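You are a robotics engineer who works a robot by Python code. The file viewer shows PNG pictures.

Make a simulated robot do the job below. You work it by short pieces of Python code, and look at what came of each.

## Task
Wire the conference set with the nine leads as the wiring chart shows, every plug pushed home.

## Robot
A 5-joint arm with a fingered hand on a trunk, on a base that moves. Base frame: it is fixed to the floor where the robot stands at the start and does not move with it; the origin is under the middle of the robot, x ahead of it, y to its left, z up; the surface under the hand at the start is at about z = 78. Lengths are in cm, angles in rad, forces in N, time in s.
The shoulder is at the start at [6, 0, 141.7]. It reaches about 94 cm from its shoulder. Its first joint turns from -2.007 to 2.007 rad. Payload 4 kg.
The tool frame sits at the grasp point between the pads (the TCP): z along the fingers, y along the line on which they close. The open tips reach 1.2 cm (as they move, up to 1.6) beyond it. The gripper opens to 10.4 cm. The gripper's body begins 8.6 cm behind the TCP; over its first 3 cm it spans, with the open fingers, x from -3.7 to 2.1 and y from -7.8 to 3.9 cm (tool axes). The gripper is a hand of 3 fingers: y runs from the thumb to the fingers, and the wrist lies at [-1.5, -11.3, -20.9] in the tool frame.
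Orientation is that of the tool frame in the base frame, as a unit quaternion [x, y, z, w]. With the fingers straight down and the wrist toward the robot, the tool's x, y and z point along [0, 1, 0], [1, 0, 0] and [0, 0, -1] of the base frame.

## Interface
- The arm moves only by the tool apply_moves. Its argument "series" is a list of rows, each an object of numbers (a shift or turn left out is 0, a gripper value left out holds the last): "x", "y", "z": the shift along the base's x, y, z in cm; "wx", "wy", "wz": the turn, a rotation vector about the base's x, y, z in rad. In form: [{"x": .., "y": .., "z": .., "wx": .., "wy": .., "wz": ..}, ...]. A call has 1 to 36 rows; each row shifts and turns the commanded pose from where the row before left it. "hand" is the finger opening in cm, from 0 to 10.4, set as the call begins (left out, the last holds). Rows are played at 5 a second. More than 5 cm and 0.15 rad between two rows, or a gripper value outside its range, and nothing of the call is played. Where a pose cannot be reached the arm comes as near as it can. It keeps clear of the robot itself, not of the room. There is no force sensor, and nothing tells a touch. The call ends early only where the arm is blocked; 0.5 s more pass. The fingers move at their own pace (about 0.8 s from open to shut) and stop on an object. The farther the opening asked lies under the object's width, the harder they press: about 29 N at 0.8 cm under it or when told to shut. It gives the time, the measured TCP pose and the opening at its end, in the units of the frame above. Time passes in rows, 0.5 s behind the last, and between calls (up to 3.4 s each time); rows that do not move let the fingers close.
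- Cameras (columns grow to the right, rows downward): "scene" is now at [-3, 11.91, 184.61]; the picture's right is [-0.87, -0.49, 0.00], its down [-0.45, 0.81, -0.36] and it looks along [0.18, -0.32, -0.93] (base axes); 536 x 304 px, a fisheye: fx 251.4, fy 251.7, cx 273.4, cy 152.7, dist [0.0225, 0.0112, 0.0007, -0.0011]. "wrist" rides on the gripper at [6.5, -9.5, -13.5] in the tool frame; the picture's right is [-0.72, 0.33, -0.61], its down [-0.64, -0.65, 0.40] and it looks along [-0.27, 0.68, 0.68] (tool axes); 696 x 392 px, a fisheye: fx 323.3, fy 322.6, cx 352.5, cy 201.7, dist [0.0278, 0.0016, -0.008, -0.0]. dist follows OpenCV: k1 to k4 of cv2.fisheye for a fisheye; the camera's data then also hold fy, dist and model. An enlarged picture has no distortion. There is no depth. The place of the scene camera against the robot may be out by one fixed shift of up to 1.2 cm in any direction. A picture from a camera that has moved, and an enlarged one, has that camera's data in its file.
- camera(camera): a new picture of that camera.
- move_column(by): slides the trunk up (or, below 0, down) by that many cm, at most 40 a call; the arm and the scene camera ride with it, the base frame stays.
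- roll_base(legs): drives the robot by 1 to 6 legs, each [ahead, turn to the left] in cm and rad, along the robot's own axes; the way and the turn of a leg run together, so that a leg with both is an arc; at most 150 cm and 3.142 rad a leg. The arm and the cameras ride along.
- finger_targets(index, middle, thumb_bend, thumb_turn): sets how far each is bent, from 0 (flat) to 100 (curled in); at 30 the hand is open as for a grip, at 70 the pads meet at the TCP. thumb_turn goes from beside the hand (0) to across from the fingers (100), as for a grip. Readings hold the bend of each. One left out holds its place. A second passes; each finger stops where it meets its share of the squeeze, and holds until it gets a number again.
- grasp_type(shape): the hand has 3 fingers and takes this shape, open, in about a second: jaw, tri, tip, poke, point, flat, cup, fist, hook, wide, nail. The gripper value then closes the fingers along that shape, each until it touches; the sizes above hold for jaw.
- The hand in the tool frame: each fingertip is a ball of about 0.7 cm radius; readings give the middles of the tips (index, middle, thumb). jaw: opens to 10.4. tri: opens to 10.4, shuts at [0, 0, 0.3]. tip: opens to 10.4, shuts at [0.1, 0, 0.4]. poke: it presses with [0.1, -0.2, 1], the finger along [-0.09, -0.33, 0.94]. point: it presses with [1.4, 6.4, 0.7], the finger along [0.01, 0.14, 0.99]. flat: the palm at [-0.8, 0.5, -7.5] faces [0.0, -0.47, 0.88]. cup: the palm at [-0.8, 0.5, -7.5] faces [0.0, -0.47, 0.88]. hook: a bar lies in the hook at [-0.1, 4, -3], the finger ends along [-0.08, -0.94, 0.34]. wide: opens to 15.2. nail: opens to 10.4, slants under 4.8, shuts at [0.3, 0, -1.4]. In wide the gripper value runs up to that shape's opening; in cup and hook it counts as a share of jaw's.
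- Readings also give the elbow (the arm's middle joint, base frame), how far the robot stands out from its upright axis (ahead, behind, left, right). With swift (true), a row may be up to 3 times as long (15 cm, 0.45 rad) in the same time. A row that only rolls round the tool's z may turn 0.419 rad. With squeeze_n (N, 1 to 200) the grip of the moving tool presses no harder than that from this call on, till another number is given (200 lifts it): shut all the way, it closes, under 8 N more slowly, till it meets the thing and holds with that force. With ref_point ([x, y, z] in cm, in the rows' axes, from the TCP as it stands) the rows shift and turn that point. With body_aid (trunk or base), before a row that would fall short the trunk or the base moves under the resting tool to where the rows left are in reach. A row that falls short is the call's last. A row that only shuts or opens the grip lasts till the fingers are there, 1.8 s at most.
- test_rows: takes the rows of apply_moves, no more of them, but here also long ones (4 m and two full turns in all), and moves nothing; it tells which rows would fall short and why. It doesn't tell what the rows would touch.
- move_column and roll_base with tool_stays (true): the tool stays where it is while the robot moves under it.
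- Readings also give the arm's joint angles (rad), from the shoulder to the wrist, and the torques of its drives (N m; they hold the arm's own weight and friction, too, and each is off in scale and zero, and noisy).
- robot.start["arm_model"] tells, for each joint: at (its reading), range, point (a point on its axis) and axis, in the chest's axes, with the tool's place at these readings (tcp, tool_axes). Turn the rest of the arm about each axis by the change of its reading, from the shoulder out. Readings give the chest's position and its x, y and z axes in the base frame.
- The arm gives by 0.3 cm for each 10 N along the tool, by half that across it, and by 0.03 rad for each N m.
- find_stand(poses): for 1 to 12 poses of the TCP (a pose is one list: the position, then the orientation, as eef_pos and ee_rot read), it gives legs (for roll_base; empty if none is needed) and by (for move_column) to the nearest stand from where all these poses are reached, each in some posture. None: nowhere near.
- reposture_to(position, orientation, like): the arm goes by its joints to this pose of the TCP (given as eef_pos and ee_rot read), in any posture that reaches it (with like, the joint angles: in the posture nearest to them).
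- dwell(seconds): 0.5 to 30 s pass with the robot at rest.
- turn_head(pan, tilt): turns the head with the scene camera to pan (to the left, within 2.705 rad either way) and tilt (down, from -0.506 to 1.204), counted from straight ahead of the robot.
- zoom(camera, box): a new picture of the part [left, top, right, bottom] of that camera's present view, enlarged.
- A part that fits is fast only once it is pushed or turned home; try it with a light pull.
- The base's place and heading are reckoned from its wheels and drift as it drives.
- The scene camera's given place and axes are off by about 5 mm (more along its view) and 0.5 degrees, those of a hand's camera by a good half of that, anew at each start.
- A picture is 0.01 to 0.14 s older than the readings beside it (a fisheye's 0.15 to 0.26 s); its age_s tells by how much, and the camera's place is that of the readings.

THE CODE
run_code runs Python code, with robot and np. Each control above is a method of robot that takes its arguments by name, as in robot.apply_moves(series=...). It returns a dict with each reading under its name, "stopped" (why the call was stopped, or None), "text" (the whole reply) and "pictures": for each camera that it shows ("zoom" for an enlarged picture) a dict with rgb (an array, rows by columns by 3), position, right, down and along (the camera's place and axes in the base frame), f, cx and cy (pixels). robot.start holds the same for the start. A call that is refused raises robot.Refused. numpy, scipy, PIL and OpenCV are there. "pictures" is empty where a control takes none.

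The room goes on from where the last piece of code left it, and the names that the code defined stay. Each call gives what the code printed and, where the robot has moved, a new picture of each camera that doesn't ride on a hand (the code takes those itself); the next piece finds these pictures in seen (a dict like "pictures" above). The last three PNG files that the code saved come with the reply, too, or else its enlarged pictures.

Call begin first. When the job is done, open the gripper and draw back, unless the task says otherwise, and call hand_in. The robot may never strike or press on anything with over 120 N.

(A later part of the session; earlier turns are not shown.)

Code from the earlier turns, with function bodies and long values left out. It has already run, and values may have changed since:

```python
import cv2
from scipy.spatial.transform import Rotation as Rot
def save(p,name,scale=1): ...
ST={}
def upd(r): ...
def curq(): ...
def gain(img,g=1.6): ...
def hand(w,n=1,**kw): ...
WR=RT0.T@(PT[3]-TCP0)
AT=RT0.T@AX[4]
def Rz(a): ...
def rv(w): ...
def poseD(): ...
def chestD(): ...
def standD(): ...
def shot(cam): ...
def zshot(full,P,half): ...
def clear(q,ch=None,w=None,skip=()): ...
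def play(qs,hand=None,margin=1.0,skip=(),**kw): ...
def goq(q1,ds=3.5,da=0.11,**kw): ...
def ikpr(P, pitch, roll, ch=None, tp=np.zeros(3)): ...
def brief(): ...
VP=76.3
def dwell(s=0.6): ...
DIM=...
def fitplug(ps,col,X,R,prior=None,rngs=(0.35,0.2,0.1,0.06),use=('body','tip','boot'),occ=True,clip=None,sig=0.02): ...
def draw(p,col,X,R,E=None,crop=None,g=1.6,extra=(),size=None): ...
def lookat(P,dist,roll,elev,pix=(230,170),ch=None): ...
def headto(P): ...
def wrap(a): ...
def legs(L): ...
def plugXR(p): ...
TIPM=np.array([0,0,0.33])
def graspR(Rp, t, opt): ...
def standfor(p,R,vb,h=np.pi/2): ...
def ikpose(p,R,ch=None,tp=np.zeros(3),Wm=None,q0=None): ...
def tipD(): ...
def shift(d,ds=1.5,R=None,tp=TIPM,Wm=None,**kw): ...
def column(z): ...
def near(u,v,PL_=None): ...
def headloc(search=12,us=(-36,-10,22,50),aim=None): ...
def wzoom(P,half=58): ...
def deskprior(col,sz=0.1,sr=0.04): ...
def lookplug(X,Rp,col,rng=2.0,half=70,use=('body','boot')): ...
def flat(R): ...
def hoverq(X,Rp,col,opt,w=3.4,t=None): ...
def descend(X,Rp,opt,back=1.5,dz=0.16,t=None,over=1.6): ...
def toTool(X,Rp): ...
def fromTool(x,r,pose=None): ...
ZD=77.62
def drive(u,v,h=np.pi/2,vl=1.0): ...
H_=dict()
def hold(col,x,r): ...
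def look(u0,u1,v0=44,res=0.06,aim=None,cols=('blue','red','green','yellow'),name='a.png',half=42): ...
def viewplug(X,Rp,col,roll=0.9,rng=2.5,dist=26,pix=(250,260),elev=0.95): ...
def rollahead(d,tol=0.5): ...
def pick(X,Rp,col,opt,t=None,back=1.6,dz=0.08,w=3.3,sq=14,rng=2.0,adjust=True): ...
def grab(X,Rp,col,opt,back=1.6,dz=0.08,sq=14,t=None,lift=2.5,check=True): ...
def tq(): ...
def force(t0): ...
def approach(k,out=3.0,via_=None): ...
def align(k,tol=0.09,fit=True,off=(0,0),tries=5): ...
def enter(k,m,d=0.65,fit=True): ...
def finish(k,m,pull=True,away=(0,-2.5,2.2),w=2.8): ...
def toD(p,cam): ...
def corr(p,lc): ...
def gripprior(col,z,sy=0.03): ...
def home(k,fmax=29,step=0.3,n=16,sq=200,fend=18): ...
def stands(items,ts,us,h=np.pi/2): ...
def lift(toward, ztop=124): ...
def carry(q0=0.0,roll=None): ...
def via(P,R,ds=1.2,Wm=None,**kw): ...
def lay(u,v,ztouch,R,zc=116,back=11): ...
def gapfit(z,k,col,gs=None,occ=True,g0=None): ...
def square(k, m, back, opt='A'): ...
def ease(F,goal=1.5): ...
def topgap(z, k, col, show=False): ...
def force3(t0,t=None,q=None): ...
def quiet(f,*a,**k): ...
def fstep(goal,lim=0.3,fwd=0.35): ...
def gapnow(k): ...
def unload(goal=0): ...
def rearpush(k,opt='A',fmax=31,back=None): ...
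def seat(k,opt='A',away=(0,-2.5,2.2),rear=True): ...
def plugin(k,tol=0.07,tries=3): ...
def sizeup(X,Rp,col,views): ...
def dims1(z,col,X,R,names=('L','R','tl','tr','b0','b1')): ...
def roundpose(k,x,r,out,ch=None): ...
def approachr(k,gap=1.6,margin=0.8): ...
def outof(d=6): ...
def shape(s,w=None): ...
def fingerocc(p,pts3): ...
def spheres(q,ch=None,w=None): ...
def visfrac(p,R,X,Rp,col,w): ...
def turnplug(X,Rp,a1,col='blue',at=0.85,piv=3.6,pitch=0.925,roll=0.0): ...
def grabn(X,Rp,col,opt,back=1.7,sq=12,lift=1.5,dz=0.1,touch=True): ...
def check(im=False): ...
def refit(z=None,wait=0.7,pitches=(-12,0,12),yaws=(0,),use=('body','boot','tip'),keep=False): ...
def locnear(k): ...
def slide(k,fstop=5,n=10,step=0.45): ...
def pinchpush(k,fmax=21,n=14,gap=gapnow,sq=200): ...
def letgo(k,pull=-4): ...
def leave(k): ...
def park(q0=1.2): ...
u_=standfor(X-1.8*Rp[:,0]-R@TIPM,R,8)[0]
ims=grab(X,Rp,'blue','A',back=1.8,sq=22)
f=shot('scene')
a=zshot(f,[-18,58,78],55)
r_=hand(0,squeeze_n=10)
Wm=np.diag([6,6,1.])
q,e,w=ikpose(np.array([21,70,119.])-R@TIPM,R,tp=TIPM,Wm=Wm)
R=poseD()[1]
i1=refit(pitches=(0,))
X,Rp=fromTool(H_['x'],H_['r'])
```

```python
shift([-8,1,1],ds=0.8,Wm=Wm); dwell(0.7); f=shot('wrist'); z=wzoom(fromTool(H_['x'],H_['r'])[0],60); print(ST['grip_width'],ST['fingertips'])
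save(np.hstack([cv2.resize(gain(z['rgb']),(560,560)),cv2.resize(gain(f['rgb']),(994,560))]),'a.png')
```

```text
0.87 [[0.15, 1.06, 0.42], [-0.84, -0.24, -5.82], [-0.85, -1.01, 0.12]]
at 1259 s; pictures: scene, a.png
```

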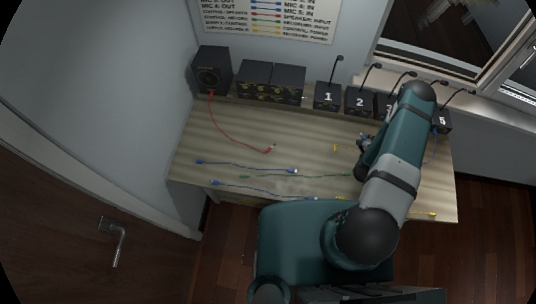

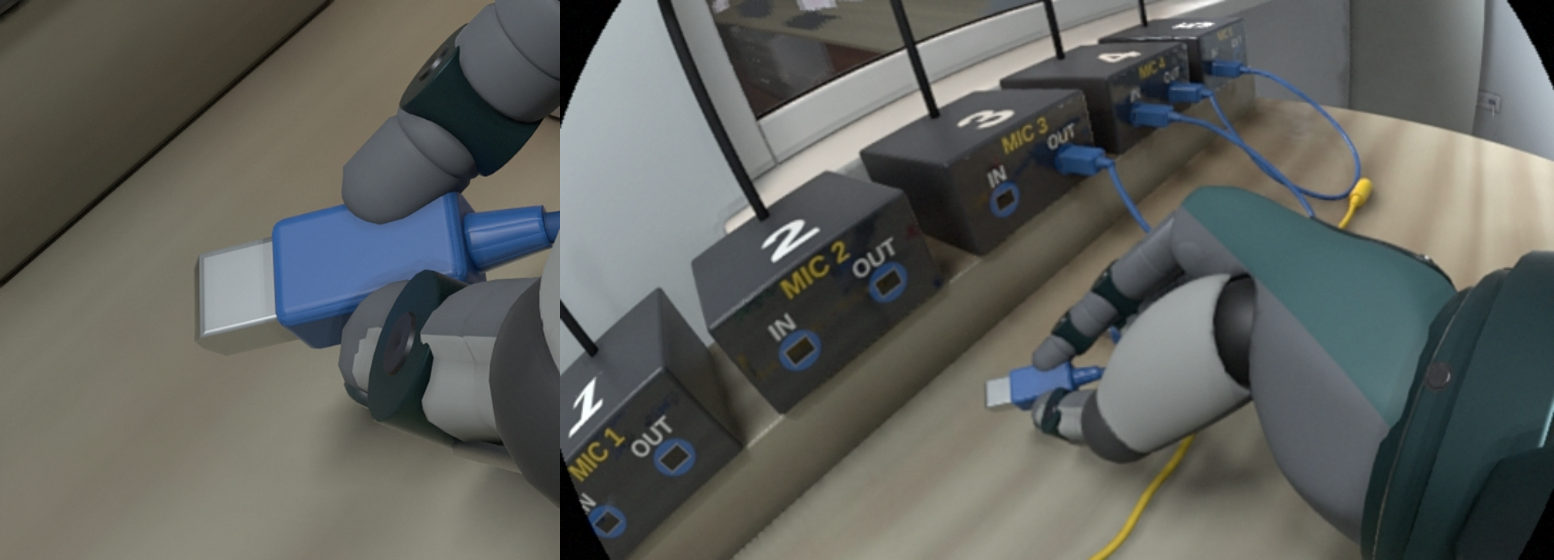

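```python
def putdown(z=ZD+1.35,w=3.0):
    p=tipD(); shift([0,0,z+0.8-p[2]],ds=0.8,margin=0,skip=('tip',)); t0=tq()
    for i in range(6):
        shift([0,0,-0.25],margin=-0.5,skip=('tip',)); dwell(0.5); F=force3(t0)
        if F[2]<-1.5 or tipD()[2]<ZD+0.85: break
    print('down at',tipD().round(2),F); hand(w); shift([0,0,0.5],margin=-0.5,skip=('tip',)); shift([0,0,4],margin=-0.1,Wm=np.eye(3)*3); H_.clear()
putdown(); park(1.55); TV,PL=look(-28,45,v0=44,res=0.07)
```

```text
down at [20.06 66.63 79.2 ] [-0.9 -0.3 -1.6]
blue [27.6 67.9] 101
blue [20.3 66. ] 72
blue [-8.5 48. ] 4
red [-19.2  55.4] 54
green [14.5 50.2] 13
yellow [ 8.6 61.5] -89
at 1275 s; pictures: scene, a.png
```

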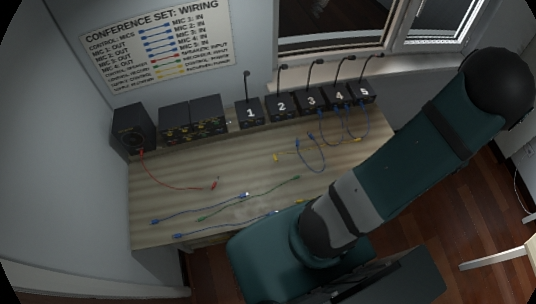

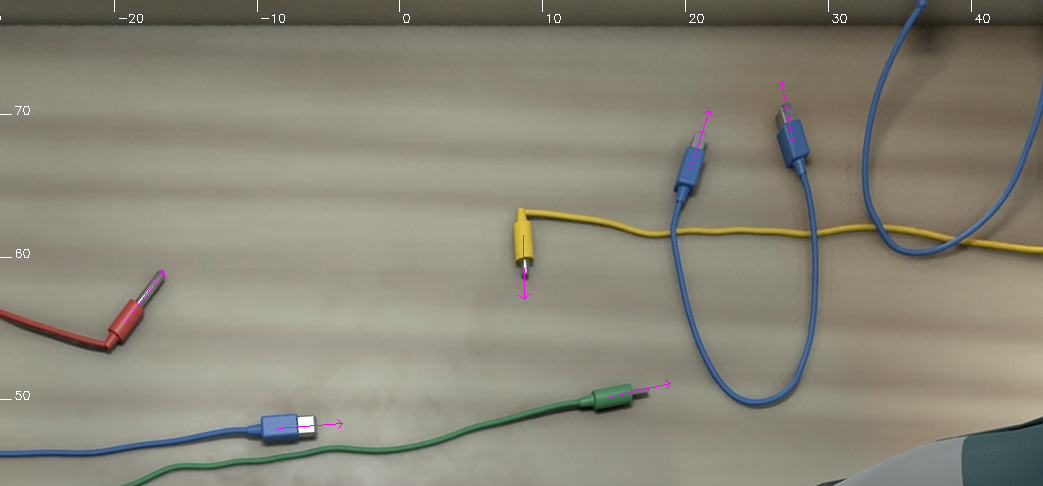

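```python
PLs=PL
goq([0.6,0.3,2.4,-0.3,0.9]); f,lc=drive(-17.3,1.0)
def goto2(u,v,frac=1.0):
    s=standD(); d=np.array([u,v])-s[:2]; h=np.arctan2(d[1],d[0]); print('heading',round(h,2),'dist',round(np.linalg.norm(d),1))
    legs([[0,wrap(h-s[2])]]); legs([[np.linalg.norm(d)*frac,0]]); return headloc(search=4,aim=[10,VP,86])
goq([1.5,0.3,2.4,-0.3,0.9]); f,lc=goto2(-22.7,11.3); print(ST['stands out'])
c,A=chestD(); print('shoulder',c+A@[6,0,0])
column(117); qm=curq(); qm[0]=1.25; goq(qm)
Xa,Ra,i1=viewplug(*plugXR(near(27.6,67.9,PLs)),'blue'); Xb,Rb,i2=viewplug(*plugXR(near(20.3,66,PLs)),'blue'); save(np.hstack([i1,i2]),'a.png',0.8)
```

```text
headloc (17.3, 3.6, -0.5, 1.6, 0.01) 57 57 0.04 moved [-0.531 -1.596 -0.012] stand [-17.889   1.548   1.664]
headloc (17.4, 0.4, 0.0, -0.0, -0.01) 56 56 0.05 moved [0.12  0.039 0.001] stand [-17.616   0.986   1.667]
heading 2.03 dist 11.5
headloc (15.6, 0.5, -1.0, -0.0, 0.01) 52 52 0.03 moved [-0.111 -0.068 -0.012] stand [-22.864  10.772   2.029]
[28.6, 28.6, 32.6, 51.0]
shoulder [-25.521  16.152 128.196]
plug [26.87 68.75 78.11] rpy [ -6.5  -0.2 107.3] seed 0.9 100 81 0.1
plug [20.43 67.05 78.14] rpy [-9.5 -1.  73.4] seed 0.87 88 64 0.084
at 1313 s; pictures: scene, a.png
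```

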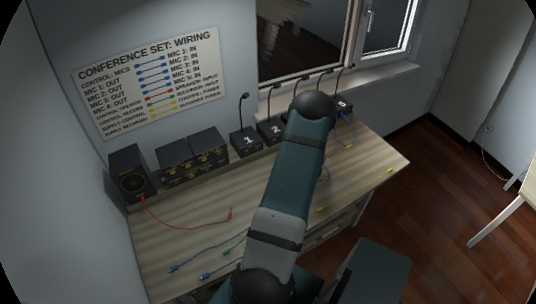

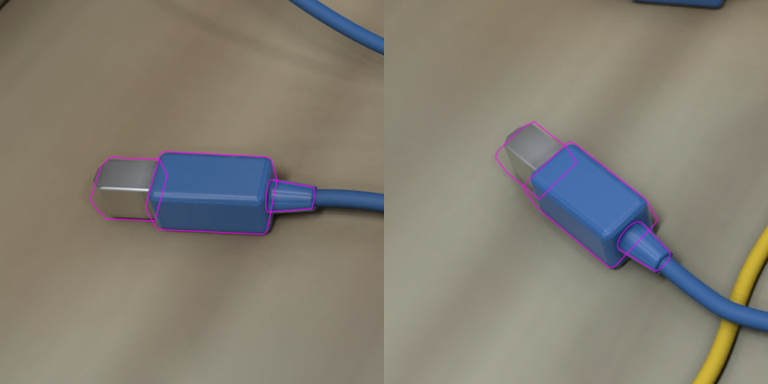

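```python
lib=r'''
def whichside(X,Rp,z):
    Rf=flat(Rp); a=fitplug([z],'blue',np.r_[X[:2],ZD+.6],Rf,deskprior('blue',0.1,0.02),rngs=(0.3,0.15,0.06),use=('body','boot'))
    b=fitplug([z],'blue',np.r_[X[:2],ZD+.75],Rf@rv([np.pi/2,0,0]),lambda X,R:np.array([(X[2]-ZD-0.75)/0.1,R[2,0]/0.02,R[2,2]/0.02]),rngs=(0.3,0.15,0.06),use=('body','boot'))
    sa,sb=a[2]['inl']/max(a[2]['n'],1),b[2]['inl']/max(b[2]['n'],1); side=sb>sa; X,R,info=b if side else a
    print('ON SIDE' if side else 'flat',round(sa,2),round(sb,2),X.round(2),'heading',round(np.degrees(np.arctan2(R[1,0],R[0,0])),1))
    return X,flat(R),side,draw(z,'blue',X,R,crop=4.5,size=480)
def viewblue(X,Rp,roll=0.9,rng=2.5,pix=(250,260),elev=0.95):
    for d in (26,28,30,33):
        q=lookat(X-Rp[:,0],d,roll,elev,pix=pix)
        if clear(q)[0]>3: break
    goq(q,ds=2.5); H_.clear(); X1,R1,z,info=quiet(lookplug,X,Rp,'blue',rng=rng,half=58); return whichside(X1,R1,z)
def poke(path,pitch=0.925,roll=0.0):
    # closed fingertips along a list of points; starts and ends above
    shape('tip'); hand(0.3,squeeze_n=5); vq=lambda P:ikpr(P,pitch,roll,tp=TIPM); path=[np.array(p,float) for p in path]
    goq(vq(path[0]+[0,0,6]),ds=2); full=[path[0]+[0,0,3],path[0]+[0,0,1]]+path+[path[-1]+[0,0,1.2],path[-1]+[0,0,4.5]]; pts=[full[0]]
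    for a,b in zip(full[:-1],full[1:]):
        n=int(np.linalg.norm(b-a)/(0.3 if abs((b-a)[2])<0.5 else 1.0))+1; pts+=[a+(b-a)*(i+1)/n for i in range(n)]
    play([vq(p) for p in pts],margin=0.05,skip=('tip',))
def tipover(X,Rp,sg,at=-1.2,z=1.6,d0=2.3,d1=-0.3):
    # sg=+1: tips it to its left
    P=lambda y:np.r_[(X+Rp@np.array([at,-sg*y,0]))[:2],ZD+z]
    poke([P(d0),P(d1)]); hand(3.2); return X+Rp[:,1]*sg*1.35,Rp
'''
exec(lib); open('lib40.py','w').write(lib)
Xb,Rb,sb,i2=viewblue(Xb,Rb); ims=[i2]
if sb:
    Xe,Re=tipover(Xb,Rb,1,at=-0.8); Xb,Rb,sb,i2=viewblue(Xe,Re); ims.append(i2)
Xa,Ra,sa,i1=viewblue(Xa,Ra); ims.append(i1)
save(np.hstack(ims),'a.png',0.7)
```

```text
ON SIDE 0.5 0.9 [20.19 66.78 78.45] heading 73.3
ON SIDE 0.59 0.94 [18.14 67.16 78.4 ] heading 82.6
ON SIDE 0.76 1.0 [26.81 68.96 78.46] heading 107.5
at 1330 s; pictures: scene, a.png
```

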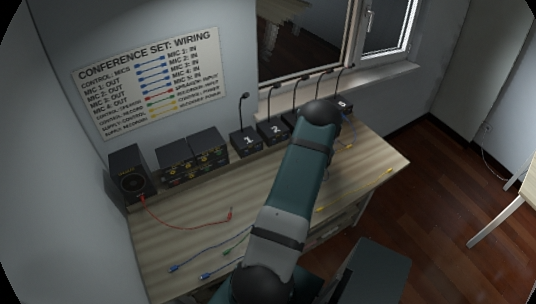

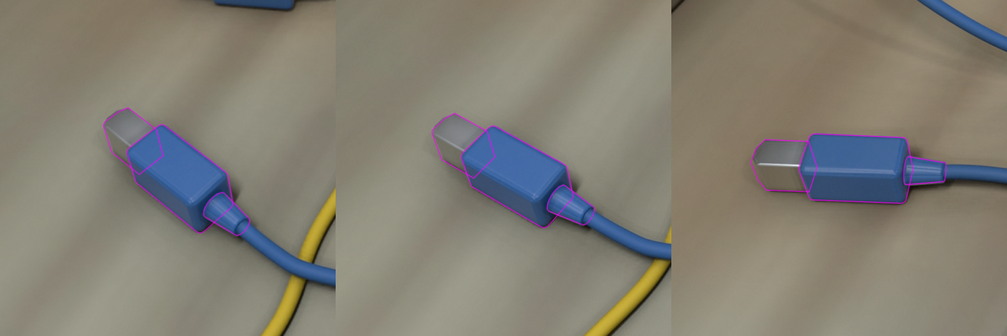

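```python
lib=r'''
def rollover(X,Rp,sg,at=-1.3,pitch=0.925,roll=0.0):
    shape('tip'); hand(0.2,squeeze_n=5); vq=lambda P:ikpr(P,pitch,roll,tp=TIPM); zb=X[2]-0.75
    P=lambda y,z:np.r_[(X+Rp@np.array([at,sg*y,0]))[:2],zb+z]
    goq(vq(P(0.25,7)),ds=2); play([vq(P(0.25,z)) for z in (5.5,4,3.2,2.7)]); dwell(0.5); t0=tq(); z=2.7
    for i in range(7):
        z-=0.12; play([vq(P(0.25,z))],margin=0); dwell(0.5); F=force3(t0)
        if F[2]<-1.2: break
    print('touch at',round(z,2),F)
    play([vq(P(0.4+z*np.sin(a),z*np.cos(a))) for a in np.radians(np.arange(0,52,5))]+[vq(P(y,h)) for y,h in((2.8,1.6),(3.2,2.4),(3.2,4),(3.2,5.5))],margin=0.0,skip=('tip',))
    hand(3.2); return np.r_[(X+Rp[:,1]*sg*1.0)[:2],ZD+.6],Rp
'''
exec(lib); open('lib41.py','w').write(lib)
Xe,Re=rollover(Xb,Rb,1); Xb,Rb,sb,i2=viewblue(Xe,Re); Xa,Ra,sa,i1=viewblue(Xa,Ra); save(np.hstack([i2,i1]),'a.png',0.7)
```

```text
touch at 2.22 [-0.2 -0.5 -2.7]
ON SIDE 0.62 0.96 [18.58 67.13 78.39] heading 79.4
ON SIDE 0.78 1.0 [26.72 68.73 78.44] heading 107.8
at 1351 s; pictures: scene, a.png
```

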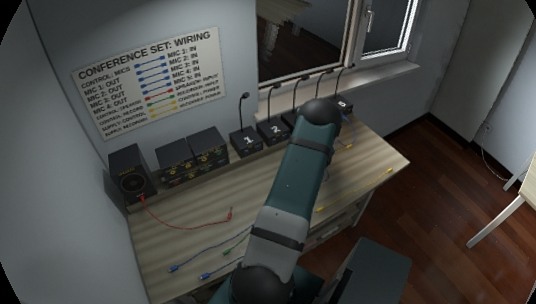

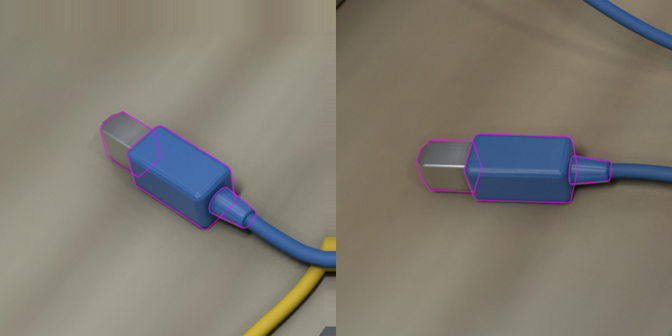

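```python
s_=open('lib41.py').read().replace("P(0.25,","P(0.0,").replace("[vq(P(0.4+z*np.sin(a),z*np.cos(a))) for a in np.radians(np.arange(0,52,5))]+[vq(P(y,h)) for y,h in((2.8,1.6),(3.2,2.4),(3.2,4),(3.2,5.5))]","[vq(P(y,z-0.03-0.25*max(0,y-1.4))) for y in np.arange(0.2,2.5,0.2)]+[vq(P(y,h)) for y,h in((2.7,2.5),(2.8,4),(2.8,5.5))]"); open('lib41.py','w').write(s_); exec(s_)
Xe,Re=rollover(Xb,Rb,1); Xb,Rb,sb,i2=viewblue(Xe,Re); Xa,Ra,sa,i1=viewblue(Xa,Ra); save(np.hstack([i2,i1]),'a.png',0.7)
```

```text
touch at 2.22 [ 0.2  0.2 -2.7]
ON SIDE 0.56 0.95 [18.15 67.19 78.45] heading 77.3
ON SIDE 0.78 1.0 [26.74 68.82 78.44] heading 108.0
at 1370 s; pictures: scene, a.png
```

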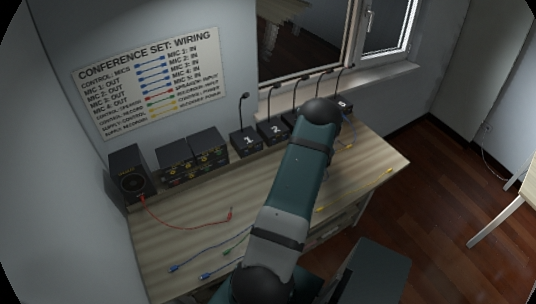

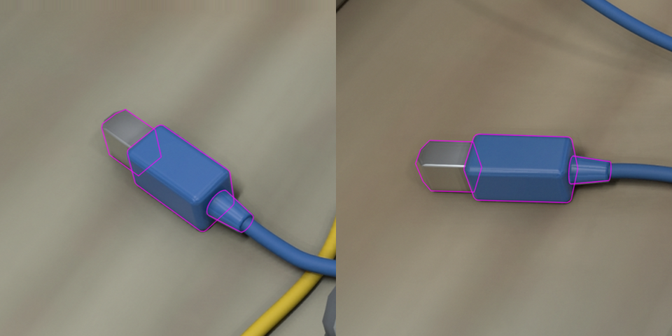

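```python
s_=open('lib41.py').read().replace("+[vq(P(y,h)) for y,h in((2.7,2.5),(2.8,4),(2.8,5.5))],margin=0.0,skip=('tip',))",",margin=0.0,skip=('tip',)); dwell(0.5); H_['mid']=cv2.resize(gain(wzoom(X-Rp[:,0],60)['rgb']),(480,480)); play([vq(P(y,h)) for y,h in((2.7,2.5),(2.8,4),(2.8,5.5))],margin=0.0,skip=('tip',))"); open('lib41.py','w').write(s_); exec(s_)
Xe,Re=rollover(Xa,Ra,-1); im=H_['mid']; Xa,Ra,sa,i1=viewblue(Xe,Re); Xb,Rb,sb,i2=viewblue(Xb,Rb); save(np.hstack([im,i1,i2]),'a.png',0.7)
```

```text
touch at 2.1 [-0.4 -0.2 -4.1]
ON SIDE 0.8 0.99 [27.68 69.1  78.41] heading 103.6
ON SIDE 0.53 0.9 [18.17 67.13 78.45] heading 77.2
at 1393 s; pictures: scene, a.png
```

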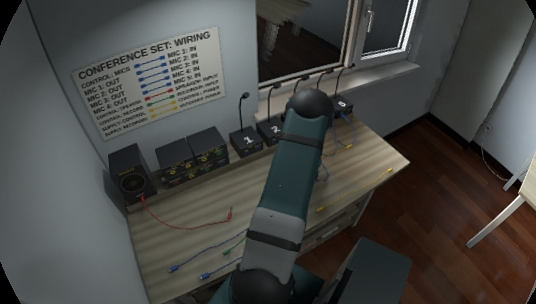

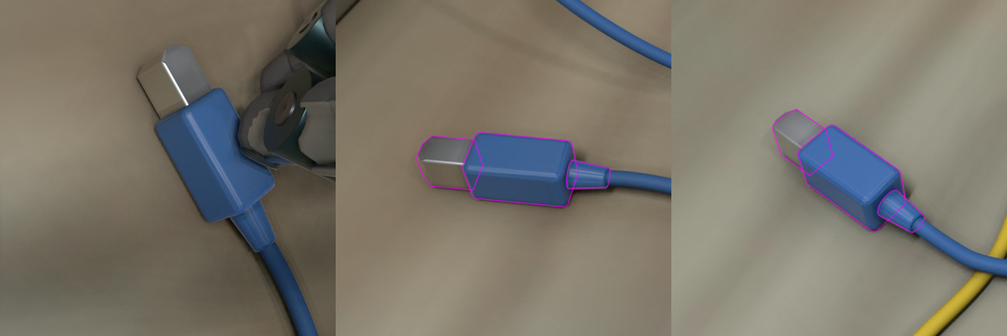

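```python
lib=r'''
def rollpose(P,head,x,r,lo=-10,hi=130):
    c,A=chestD(); s=c+A@np.array([6,0,0.]); best=None; Rh=Rz(head)
    for ph in np.radians(np.arange(lo,hi,1.0)):
        R=Rh@rv([ph,0,0])@r.T; p=np.array(P,float)-R@TIPM; w=p+R@WR; a=R@AT; h=(w-s)[:2]; h/=np.linalg.norm(h); e=abs(h[0]*a[1]-h[1]*a[0])+(a[2]>0)*5
        if best is None or e<best[0]: best=(e,ph,p,R)
    q,e,w=ikpose(best[2],best[3],None,TIPM); return q,e,np.degrees(best[1]),np.degrees(w)
def grabside(X,Rp,opt='A',back=1.5,sq=12,lift=2.0):
    H_.clear(); Rf=flat(Rp); shape('tip',3.0); qg,qv,qh=hoverq(X,Rf,'blue',opt,3.0); goq(qh); goq(qv,ds=2); dwell(0.7)
    X,Rf,side,im=whichside(X,Rf,wzoom(X-Rf[:,0]*1.2,70)); descend(X,Rf,opt,back,0.15); x,r=toTool(X,Rf); hold('blue',x,r)
    hand(1.8); hand(0,squeeze_n=5); hand(0,squeeze_n=sq); shift([0,0,lift],ds=0.6,margin=0,skip=('tip',)); print('w',ST['grip_width']); return im
'''
exec(lib); open('lib42.py','w').write(lib)
im=grabside(Xa,Ra)
for hd in (40,25,15,5):
    q,e,ph,w=rollpose([25.5,67,ZD+3.2],np.radians(hd),H_['x'],H_['r']); print(hd,q,round(e,2),ph,clear(q))
    if ph>=57: break
goq(q,ds=0.8,da=0.05,margin=0.3); dwell(0.5); i2=cv2.resize(gain(wzoom(tipD(),60)['rgb']),(480,480)); print(ST['grip_width'])
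putdown(z=ZD+1.6,w=3.2); shift([0,-1,3],Wm=np.eye(3))
Xe=np.array([25.5,67,ZD+.6])+Rz(np.radians(hd))@[1.5,0.3,0]
Xa,Ra,sa,i1=viewblue(Xe,Rz(np.radians(hd+15)),rng=3); save(np.hstack([i2,i1]),'a.png',0.8)
```

```text
grasp t 23.2 err 0.0 hover [-3.   0.   2.4] 0.9 clear (1.7, 'f', 'desk')
ON SIDE 0.49 0.99 [27.61 69.06 78.42] heading 103.7
t 23.1 tips in plug axes [-1.33 -2.13  0.22] [-1.39  2.37  0.44]
w 0.92
40 [1.291 1.258 1.063 0.499 1.865] 0.0 40.0 (1.69, 'tip', 'desk')
25 [1.279 1.235 1.129 0.437 2.157] 0.0 46.0 (1.61, 'tip', 'desk')
15 [1.27  1.22  1.179 0.374 2.352] 0.0 50.0 (1.55, 'tip', 'desk')
5 [1.259 1.206 1.238 0.28  2.55 ] 0.0 55.0 (1.49, 'tip', 'desk')
0.78
down at [25.56 66.96 79.2 ] [ 1.1  0.3 -3.1]
flat 0.87 0.75 [25.16 69.22 78.18] heading 62.1
at 1425 s; pictures: scene, a.png
```

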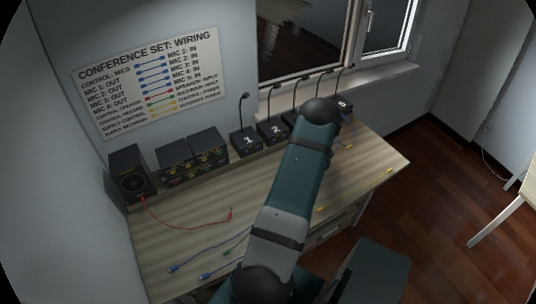

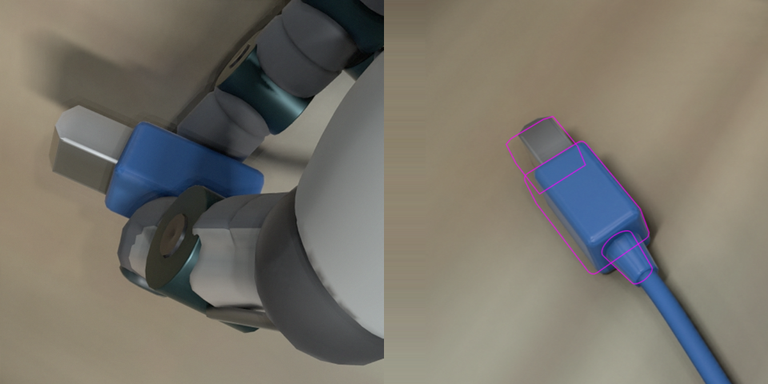

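```python
import inspect, os
print(sorted(os.listdir('/workdir/runs/start0'))[:100])
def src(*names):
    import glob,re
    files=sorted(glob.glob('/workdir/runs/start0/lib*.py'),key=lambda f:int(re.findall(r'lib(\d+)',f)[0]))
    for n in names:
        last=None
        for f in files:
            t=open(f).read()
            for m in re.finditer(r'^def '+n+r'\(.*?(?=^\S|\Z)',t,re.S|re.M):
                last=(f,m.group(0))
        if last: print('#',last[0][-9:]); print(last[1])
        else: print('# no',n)
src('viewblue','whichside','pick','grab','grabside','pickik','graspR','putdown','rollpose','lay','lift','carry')
brief()
```

```text
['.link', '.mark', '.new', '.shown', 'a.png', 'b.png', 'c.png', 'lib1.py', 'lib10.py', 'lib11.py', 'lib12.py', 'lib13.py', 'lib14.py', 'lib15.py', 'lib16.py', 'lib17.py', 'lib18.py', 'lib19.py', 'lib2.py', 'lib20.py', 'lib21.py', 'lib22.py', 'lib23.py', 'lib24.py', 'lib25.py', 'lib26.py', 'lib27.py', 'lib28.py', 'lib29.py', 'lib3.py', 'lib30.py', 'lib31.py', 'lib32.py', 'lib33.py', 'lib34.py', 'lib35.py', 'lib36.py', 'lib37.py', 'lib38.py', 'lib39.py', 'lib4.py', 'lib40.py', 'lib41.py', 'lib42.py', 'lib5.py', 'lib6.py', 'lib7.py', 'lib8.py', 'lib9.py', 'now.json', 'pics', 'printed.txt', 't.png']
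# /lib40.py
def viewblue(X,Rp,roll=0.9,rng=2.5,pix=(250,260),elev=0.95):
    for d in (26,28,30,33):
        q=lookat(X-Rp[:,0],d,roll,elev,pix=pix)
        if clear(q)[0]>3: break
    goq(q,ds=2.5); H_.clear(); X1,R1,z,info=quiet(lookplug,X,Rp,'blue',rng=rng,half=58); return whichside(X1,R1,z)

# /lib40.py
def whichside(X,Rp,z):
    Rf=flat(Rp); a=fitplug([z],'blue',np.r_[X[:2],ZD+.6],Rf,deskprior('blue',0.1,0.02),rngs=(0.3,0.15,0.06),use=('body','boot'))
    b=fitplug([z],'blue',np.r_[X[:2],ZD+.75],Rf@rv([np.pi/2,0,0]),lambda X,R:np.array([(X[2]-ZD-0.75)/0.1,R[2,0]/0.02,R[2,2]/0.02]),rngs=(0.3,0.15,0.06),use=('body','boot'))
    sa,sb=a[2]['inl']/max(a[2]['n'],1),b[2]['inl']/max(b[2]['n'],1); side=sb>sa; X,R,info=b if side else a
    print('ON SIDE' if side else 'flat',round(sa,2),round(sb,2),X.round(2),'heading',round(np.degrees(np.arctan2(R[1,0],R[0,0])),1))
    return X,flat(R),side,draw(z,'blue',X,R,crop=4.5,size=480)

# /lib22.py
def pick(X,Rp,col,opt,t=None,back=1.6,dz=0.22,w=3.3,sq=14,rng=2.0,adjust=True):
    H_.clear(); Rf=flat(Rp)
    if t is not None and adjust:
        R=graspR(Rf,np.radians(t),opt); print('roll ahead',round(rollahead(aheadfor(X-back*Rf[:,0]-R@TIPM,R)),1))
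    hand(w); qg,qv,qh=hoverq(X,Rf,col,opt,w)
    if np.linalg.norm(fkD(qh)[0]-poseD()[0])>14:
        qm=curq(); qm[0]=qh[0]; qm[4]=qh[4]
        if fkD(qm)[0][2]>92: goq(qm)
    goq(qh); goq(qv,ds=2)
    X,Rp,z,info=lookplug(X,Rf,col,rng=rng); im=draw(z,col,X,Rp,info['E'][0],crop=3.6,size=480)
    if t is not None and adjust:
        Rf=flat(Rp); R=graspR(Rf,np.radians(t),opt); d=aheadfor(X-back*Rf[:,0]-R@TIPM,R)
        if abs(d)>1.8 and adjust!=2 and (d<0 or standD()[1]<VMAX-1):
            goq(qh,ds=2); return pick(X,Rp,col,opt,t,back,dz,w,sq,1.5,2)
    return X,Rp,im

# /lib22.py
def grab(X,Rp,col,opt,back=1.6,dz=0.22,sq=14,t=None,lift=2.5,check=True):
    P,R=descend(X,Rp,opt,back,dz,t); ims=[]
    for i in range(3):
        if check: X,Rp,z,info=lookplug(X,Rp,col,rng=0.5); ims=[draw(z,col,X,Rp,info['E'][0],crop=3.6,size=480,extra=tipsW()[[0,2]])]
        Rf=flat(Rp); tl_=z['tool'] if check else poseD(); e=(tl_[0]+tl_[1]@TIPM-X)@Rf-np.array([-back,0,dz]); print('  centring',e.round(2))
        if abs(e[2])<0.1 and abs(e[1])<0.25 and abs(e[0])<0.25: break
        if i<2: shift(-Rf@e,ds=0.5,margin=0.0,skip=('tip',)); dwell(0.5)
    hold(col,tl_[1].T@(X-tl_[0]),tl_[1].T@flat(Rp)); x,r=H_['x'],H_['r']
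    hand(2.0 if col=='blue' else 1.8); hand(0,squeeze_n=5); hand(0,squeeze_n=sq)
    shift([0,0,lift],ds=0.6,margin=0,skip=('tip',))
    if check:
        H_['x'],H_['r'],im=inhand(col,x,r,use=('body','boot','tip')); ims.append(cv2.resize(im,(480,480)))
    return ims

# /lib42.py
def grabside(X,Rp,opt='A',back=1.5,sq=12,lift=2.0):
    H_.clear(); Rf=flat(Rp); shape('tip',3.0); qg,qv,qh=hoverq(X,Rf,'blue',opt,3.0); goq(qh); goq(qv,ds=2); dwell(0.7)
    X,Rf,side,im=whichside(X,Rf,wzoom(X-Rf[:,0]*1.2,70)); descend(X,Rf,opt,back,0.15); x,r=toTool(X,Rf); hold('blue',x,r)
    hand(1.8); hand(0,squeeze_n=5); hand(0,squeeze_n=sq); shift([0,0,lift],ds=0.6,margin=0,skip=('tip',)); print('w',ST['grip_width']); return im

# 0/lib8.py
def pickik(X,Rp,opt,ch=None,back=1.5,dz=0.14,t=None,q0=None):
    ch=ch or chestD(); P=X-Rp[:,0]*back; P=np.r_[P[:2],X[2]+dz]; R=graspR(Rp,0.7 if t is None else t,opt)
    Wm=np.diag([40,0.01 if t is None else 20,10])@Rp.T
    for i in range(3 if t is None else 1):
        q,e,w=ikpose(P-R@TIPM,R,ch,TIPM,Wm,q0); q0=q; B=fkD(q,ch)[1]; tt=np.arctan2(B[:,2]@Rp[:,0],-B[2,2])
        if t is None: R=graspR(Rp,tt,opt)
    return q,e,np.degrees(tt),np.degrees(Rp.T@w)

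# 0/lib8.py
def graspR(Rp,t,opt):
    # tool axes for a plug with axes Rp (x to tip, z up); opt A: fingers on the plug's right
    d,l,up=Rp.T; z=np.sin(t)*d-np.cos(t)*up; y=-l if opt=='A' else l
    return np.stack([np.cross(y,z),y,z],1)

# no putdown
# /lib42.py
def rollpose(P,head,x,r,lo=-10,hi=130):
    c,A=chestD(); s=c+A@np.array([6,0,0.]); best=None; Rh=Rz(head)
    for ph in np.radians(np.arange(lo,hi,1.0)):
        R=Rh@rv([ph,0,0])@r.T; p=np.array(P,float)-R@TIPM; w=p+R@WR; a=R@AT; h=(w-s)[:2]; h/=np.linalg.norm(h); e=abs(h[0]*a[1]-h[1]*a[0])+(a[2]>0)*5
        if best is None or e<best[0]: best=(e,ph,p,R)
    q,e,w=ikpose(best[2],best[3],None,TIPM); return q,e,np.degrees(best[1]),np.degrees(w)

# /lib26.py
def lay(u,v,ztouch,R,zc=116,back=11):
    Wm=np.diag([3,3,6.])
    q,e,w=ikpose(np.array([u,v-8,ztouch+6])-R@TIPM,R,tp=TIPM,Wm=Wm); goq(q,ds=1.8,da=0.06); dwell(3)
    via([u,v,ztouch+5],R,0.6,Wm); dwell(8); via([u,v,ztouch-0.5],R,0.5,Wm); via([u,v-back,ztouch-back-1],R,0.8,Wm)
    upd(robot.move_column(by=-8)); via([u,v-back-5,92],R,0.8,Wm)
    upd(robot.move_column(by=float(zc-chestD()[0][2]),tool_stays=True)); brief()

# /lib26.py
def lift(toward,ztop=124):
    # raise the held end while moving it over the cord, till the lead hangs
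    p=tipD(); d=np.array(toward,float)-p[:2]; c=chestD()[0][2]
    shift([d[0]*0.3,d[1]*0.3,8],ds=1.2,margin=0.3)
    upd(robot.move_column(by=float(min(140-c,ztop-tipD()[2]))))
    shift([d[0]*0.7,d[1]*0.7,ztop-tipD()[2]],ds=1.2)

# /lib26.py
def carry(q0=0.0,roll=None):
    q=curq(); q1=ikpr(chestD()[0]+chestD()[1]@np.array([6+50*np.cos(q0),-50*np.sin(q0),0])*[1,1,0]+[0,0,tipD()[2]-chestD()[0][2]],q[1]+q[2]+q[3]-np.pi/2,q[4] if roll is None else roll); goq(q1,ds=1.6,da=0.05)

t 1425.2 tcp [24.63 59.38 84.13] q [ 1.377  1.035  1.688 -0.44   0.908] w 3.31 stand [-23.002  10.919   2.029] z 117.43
at 1425 s; pictures: none, as the robot has not moved
```

```python
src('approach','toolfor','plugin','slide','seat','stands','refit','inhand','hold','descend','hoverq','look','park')
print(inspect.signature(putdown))
Xa_,Ra_,sa,ima=viewblue(Xa,Ra)
Xb_,Rb_,sb,imb=viewblue(Xb,Rb)
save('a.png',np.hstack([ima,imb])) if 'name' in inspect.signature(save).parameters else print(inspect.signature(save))
```

```text
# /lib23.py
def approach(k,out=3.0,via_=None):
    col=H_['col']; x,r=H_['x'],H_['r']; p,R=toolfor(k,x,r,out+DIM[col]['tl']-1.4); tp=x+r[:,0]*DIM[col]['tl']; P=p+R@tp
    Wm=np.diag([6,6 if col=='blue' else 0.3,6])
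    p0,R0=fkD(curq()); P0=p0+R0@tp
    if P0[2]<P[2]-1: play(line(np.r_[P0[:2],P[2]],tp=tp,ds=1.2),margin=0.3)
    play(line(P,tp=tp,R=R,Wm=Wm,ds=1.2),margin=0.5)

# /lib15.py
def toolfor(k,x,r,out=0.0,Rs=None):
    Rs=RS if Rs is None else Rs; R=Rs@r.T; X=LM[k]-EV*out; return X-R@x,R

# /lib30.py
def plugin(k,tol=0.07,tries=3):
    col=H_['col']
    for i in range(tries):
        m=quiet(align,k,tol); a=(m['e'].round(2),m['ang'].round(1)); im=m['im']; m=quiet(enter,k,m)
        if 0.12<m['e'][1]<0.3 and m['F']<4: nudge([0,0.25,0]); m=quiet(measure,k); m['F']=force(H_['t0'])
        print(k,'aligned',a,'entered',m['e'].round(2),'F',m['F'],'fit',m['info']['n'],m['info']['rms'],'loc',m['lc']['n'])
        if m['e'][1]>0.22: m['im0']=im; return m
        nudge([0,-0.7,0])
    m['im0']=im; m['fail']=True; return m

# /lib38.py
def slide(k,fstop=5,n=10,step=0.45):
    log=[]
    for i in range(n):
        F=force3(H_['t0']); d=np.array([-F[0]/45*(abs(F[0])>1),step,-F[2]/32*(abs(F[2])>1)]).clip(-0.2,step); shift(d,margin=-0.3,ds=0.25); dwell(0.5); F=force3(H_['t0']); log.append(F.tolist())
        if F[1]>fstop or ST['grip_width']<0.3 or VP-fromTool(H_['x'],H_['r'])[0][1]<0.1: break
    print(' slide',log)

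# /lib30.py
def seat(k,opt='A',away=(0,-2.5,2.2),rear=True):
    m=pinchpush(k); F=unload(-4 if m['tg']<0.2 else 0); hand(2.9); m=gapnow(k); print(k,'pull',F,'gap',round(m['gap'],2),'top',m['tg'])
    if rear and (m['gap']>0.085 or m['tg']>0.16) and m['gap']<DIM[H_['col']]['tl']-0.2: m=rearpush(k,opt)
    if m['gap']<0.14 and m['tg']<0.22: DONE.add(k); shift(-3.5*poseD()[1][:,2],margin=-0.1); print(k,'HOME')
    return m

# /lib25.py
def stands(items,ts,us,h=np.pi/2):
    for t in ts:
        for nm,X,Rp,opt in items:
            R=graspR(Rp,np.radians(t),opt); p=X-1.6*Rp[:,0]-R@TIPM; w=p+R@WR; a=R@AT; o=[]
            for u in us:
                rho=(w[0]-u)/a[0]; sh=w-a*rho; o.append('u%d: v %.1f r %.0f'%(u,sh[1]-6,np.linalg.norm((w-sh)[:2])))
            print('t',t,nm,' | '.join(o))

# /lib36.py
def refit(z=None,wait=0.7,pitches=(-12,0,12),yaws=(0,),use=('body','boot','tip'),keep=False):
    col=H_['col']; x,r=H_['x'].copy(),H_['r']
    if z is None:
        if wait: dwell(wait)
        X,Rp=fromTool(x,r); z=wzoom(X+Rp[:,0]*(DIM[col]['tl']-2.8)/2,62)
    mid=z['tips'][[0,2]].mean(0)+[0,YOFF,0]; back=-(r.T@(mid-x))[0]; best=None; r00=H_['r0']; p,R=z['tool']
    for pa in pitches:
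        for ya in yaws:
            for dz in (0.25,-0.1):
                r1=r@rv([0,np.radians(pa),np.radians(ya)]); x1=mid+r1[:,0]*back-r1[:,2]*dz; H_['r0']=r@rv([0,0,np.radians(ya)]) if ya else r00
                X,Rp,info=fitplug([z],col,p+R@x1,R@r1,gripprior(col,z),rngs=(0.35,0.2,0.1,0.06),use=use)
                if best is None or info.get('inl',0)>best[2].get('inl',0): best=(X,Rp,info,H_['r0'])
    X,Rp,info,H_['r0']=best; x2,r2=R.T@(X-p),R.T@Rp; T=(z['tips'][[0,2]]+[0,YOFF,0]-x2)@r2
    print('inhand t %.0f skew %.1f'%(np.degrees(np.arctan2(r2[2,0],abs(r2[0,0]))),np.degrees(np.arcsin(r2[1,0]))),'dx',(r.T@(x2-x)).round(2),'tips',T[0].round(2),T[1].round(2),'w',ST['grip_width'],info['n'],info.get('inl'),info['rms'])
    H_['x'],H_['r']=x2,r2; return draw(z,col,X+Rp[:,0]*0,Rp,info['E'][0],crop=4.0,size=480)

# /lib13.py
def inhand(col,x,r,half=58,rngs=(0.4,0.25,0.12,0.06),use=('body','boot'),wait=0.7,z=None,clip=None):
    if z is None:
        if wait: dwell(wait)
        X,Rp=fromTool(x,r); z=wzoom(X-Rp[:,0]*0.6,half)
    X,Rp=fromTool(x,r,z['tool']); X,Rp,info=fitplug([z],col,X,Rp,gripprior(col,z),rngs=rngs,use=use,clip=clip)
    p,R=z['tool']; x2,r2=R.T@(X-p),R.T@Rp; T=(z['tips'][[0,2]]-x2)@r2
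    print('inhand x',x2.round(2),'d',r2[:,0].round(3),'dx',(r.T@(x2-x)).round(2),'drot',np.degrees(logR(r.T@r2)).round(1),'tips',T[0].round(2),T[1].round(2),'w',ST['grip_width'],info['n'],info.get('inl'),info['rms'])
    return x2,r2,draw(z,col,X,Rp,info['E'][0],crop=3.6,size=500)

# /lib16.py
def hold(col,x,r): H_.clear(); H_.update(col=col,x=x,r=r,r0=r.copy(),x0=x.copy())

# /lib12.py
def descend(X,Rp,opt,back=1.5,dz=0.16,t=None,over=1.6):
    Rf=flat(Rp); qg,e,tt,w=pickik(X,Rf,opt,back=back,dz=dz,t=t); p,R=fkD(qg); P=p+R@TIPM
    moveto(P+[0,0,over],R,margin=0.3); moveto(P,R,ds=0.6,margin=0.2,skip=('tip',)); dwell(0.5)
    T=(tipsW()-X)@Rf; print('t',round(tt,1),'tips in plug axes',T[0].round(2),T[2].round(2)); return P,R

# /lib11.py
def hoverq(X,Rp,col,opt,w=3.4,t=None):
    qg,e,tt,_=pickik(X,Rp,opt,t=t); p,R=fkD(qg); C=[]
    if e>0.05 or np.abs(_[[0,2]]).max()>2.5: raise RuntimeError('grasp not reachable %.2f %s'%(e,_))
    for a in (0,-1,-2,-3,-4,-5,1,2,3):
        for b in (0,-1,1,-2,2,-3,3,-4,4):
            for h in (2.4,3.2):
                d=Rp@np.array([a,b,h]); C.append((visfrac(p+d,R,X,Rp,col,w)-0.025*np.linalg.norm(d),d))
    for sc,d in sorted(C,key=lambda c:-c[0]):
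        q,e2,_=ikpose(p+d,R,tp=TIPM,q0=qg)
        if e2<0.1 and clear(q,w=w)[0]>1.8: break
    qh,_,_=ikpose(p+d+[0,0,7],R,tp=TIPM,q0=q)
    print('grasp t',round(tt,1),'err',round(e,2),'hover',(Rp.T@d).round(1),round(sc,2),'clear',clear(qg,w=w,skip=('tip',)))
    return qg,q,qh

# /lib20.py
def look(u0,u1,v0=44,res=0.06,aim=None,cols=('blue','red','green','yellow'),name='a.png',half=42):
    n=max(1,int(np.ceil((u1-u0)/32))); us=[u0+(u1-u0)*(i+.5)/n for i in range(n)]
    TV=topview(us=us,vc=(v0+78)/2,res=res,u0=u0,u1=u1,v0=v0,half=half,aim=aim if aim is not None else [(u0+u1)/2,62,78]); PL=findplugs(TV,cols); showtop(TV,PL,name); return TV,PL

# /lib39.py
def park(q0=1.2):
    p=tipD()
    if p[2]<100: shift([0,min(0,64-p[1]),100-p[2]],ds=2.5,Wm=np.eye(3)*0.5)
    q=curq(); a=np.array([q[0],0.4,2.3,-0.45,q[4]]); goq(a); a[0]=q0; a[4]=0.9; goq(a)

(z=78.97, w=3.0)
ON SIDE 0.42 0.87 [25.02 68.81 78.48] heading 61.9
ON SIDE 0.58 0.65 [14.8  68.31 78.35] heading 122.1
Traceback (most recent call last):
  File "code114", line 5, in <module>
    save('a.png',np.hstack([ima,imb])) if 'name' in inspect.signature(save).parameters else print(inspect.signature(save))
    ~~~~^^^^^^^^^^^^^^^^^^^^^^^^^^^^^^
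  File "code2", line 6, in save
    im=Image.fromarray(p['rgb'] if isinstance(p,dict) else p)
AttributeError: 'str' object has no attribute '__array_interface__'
at 1428 s; pictures: scene, 1917_zoom.png, 1920_zoom.png
```

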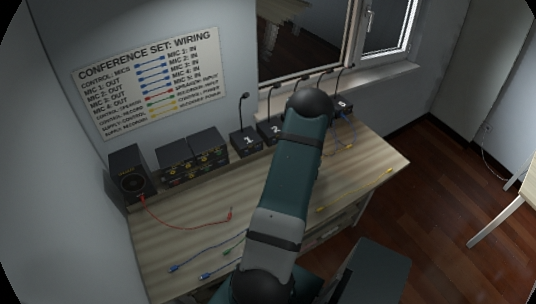

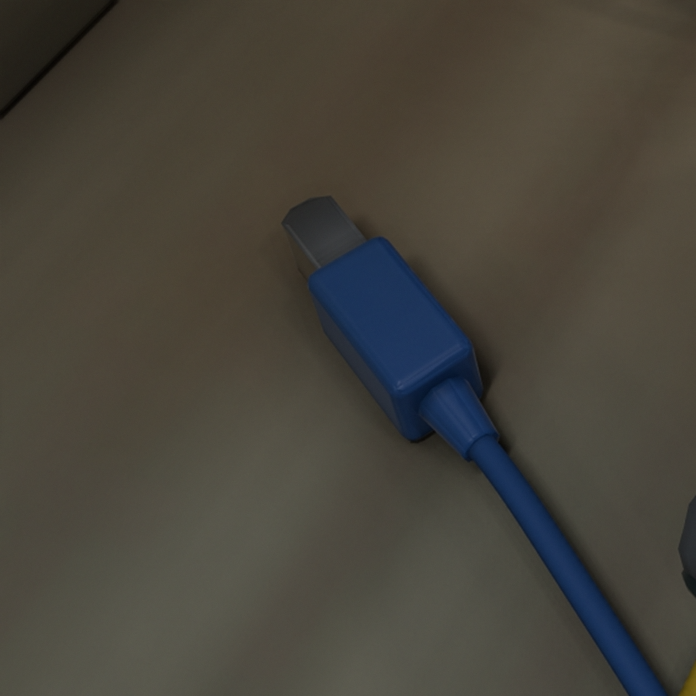

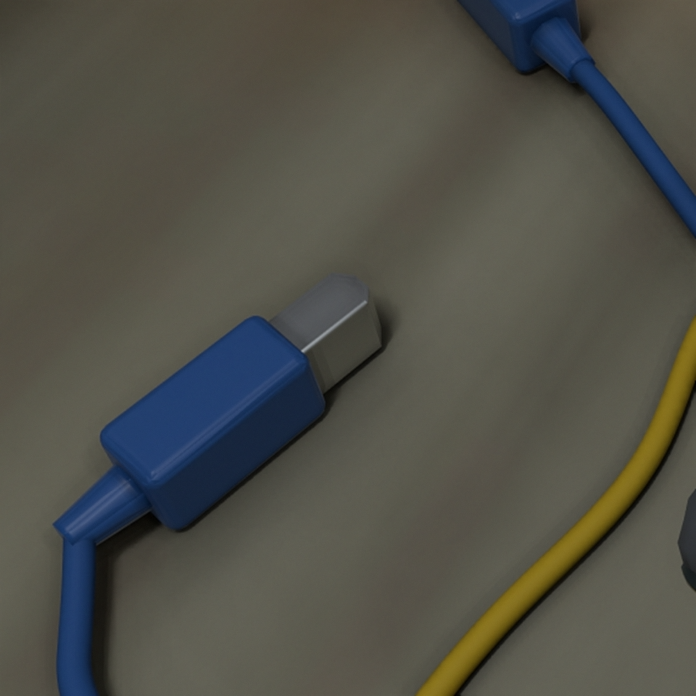

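```python
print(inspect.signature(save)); print(DIM)
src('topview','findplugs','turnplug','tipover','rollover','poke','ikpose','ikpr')
TV,PL=look(-5,45,42)
```

```text
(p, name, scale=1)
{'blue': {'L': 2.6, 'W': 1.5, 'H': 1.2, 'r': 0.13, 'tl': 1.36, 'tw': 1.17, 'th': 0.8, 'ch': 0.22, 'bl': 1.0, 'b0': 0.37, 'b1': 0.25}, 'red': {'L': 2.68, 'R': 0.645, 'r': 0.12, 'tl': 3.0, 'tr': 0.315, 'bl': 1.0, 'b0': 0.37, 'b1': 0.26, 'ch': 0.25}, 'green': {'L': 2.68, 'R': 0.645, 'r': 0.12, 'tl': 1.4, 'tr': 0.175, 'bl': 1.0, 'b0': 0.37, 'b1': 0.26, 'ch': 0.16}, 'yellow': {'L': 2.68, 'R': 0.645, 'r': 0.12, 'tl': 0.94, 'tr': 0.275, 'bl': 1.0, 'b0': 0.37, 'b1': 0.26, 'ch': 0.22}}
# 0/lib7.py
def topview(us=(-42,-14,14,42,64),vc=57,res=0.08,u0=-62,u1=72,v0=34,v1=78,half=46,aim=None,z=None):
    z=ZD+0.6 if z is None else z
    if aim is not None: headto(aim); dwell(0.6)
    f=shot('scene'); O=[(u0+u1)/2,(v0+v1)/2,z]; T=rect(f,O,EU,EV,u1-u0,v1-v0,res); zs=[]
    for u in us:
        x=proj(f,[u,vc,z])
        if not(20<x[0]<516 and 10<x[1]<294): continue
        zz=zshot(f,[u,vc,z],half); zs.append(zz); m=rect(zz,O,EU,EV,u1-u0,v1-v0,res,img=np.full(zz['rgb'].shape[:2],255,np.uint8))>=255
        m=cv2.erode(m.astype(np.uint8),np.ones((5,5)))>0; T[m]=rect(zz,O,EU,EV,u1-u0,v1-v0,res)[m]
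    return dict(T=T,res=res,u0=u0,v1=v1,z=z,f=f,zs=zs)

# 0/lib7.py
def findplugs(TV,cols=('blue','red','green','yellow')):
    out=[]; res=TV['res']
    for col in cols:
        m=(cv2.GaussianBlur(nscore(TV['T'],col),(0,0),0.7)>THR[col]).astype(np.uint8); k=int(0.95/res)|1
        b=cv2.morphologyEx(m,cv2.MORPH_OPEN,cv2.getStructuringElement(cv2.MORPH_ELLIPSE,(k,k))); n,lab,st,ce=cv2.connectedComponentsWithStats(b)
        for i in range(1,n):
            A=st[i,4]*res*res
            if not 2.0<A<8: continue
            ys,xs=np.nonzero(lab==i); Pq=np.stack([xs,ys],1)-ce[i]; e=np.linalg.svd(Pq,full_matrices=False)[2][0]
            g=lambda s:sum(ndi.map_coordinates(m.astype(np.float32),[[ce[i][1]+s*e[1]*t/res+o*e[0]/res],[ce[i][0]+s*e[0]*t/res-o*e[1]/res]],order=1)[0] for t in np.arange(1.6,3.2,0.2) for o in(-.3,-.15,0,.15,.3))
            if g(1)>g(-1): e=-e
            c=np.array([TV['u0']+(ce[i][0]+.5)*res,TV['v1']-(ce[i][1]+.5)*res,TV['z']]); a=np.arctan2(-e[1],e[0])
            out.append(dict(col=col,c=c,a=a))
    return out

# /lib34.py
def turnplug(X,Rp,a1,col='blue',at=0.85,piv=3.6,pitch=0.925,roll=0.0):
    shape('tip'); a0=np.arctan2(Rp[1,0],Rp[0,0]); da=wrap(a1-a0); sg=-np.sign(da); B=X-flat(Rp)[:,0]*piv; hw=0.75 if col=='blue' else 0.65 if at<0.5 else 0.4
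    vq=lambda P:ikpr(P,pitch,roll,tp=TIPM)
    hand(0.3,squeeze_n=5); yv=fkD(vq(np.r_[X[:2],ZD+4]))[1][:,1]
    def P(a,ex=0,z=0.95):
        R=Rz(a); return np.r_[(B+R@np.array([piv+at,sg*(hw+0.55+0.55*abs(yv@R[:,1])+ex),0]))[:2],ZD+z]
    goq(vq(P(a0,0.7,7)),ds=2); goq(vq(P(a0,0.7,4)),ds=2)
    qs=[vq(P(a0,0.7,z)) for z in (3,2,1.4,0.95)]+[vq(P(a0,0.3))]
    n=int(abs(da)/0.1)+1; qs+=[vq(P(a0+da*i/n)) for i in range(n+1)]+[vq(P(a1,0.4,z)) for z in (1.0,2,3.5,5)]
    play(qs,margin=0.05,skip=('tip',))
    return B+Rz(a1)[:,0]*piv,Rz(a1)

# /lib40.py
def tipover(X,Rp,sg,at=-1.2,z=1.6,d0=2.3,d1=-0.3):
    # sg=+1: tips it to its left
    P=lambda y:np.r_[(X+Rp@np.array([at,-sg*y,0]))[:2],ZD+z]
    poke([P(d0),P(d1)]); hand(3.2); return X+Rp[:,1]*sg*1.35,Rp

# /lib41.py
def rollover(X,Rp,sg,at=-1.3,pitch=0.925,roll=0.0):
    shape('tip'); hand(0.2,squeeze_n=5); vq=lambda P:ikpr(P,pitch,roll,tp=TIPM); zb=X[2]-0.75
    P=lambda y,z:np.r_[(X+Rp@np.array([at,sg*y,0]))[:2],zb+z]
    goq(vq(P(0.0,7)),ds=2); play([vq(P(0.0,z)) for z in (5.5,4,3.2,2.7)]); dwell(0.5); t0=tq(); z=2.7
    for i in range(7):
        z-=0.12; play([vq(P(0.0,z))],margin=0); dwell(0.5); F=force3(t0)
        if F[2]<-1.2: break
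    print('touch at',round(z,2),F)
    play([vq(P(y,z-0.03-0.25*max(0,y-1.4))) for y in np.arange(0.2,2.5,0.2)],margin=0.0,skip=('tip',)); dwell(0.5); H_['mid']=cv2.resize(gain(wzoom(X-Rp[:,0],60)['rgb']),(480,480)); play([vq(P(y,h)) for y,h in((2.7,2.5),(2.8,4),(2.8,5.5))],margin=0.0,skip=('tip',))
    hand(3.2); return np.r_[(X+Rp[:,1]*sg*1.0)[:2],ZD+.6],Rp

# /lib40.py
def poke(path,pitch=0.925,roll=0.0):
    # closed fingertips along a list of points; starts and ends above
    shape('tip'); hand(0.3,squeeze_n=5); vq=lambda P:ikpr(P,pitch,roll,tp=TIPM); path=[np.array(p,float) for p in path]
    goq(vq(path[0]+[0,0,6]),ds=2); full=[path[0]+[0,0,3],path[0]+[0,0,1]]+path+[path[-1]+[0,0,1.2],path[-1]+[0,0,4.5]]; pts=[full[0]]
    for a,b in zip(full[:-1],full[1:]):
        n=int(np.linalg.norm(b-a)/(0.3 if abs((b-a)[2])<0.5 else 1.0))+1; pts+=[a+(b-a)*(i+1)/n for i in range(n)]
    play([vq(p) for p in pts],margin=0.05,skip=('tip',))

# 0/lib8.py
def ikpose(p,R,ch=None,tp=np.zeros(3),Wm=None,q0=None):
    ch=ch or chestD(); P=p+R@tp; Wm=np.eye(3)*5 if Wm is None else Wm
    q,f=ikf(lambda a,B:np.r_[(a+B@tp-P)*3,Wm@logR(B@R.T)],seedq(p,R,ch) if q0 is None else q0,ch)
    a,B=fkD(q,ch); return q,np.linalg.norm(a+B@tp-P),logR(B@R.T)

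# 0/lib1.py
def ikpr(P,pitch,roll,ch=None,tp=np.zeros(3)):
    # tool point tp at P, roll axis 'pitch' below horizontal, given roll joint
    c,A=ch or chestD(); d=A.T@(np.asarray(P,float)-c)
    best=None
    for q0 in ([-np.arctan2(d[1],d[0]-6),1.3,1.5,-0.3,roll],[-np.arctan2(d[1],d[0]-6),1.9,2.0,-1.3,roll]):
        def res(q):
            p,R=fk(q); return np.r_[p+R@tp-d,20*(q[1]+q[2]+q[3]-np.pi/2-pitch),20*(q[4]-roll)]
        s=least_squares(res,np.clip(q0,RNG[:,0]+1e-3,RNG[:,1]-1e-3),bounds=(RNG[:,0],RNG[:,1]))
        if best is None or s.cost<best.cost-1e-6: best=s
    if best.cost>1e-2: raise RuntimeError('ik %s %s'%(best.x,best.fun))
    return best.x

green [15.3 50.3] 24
at 1430 s; pictures: scene, a.png
```

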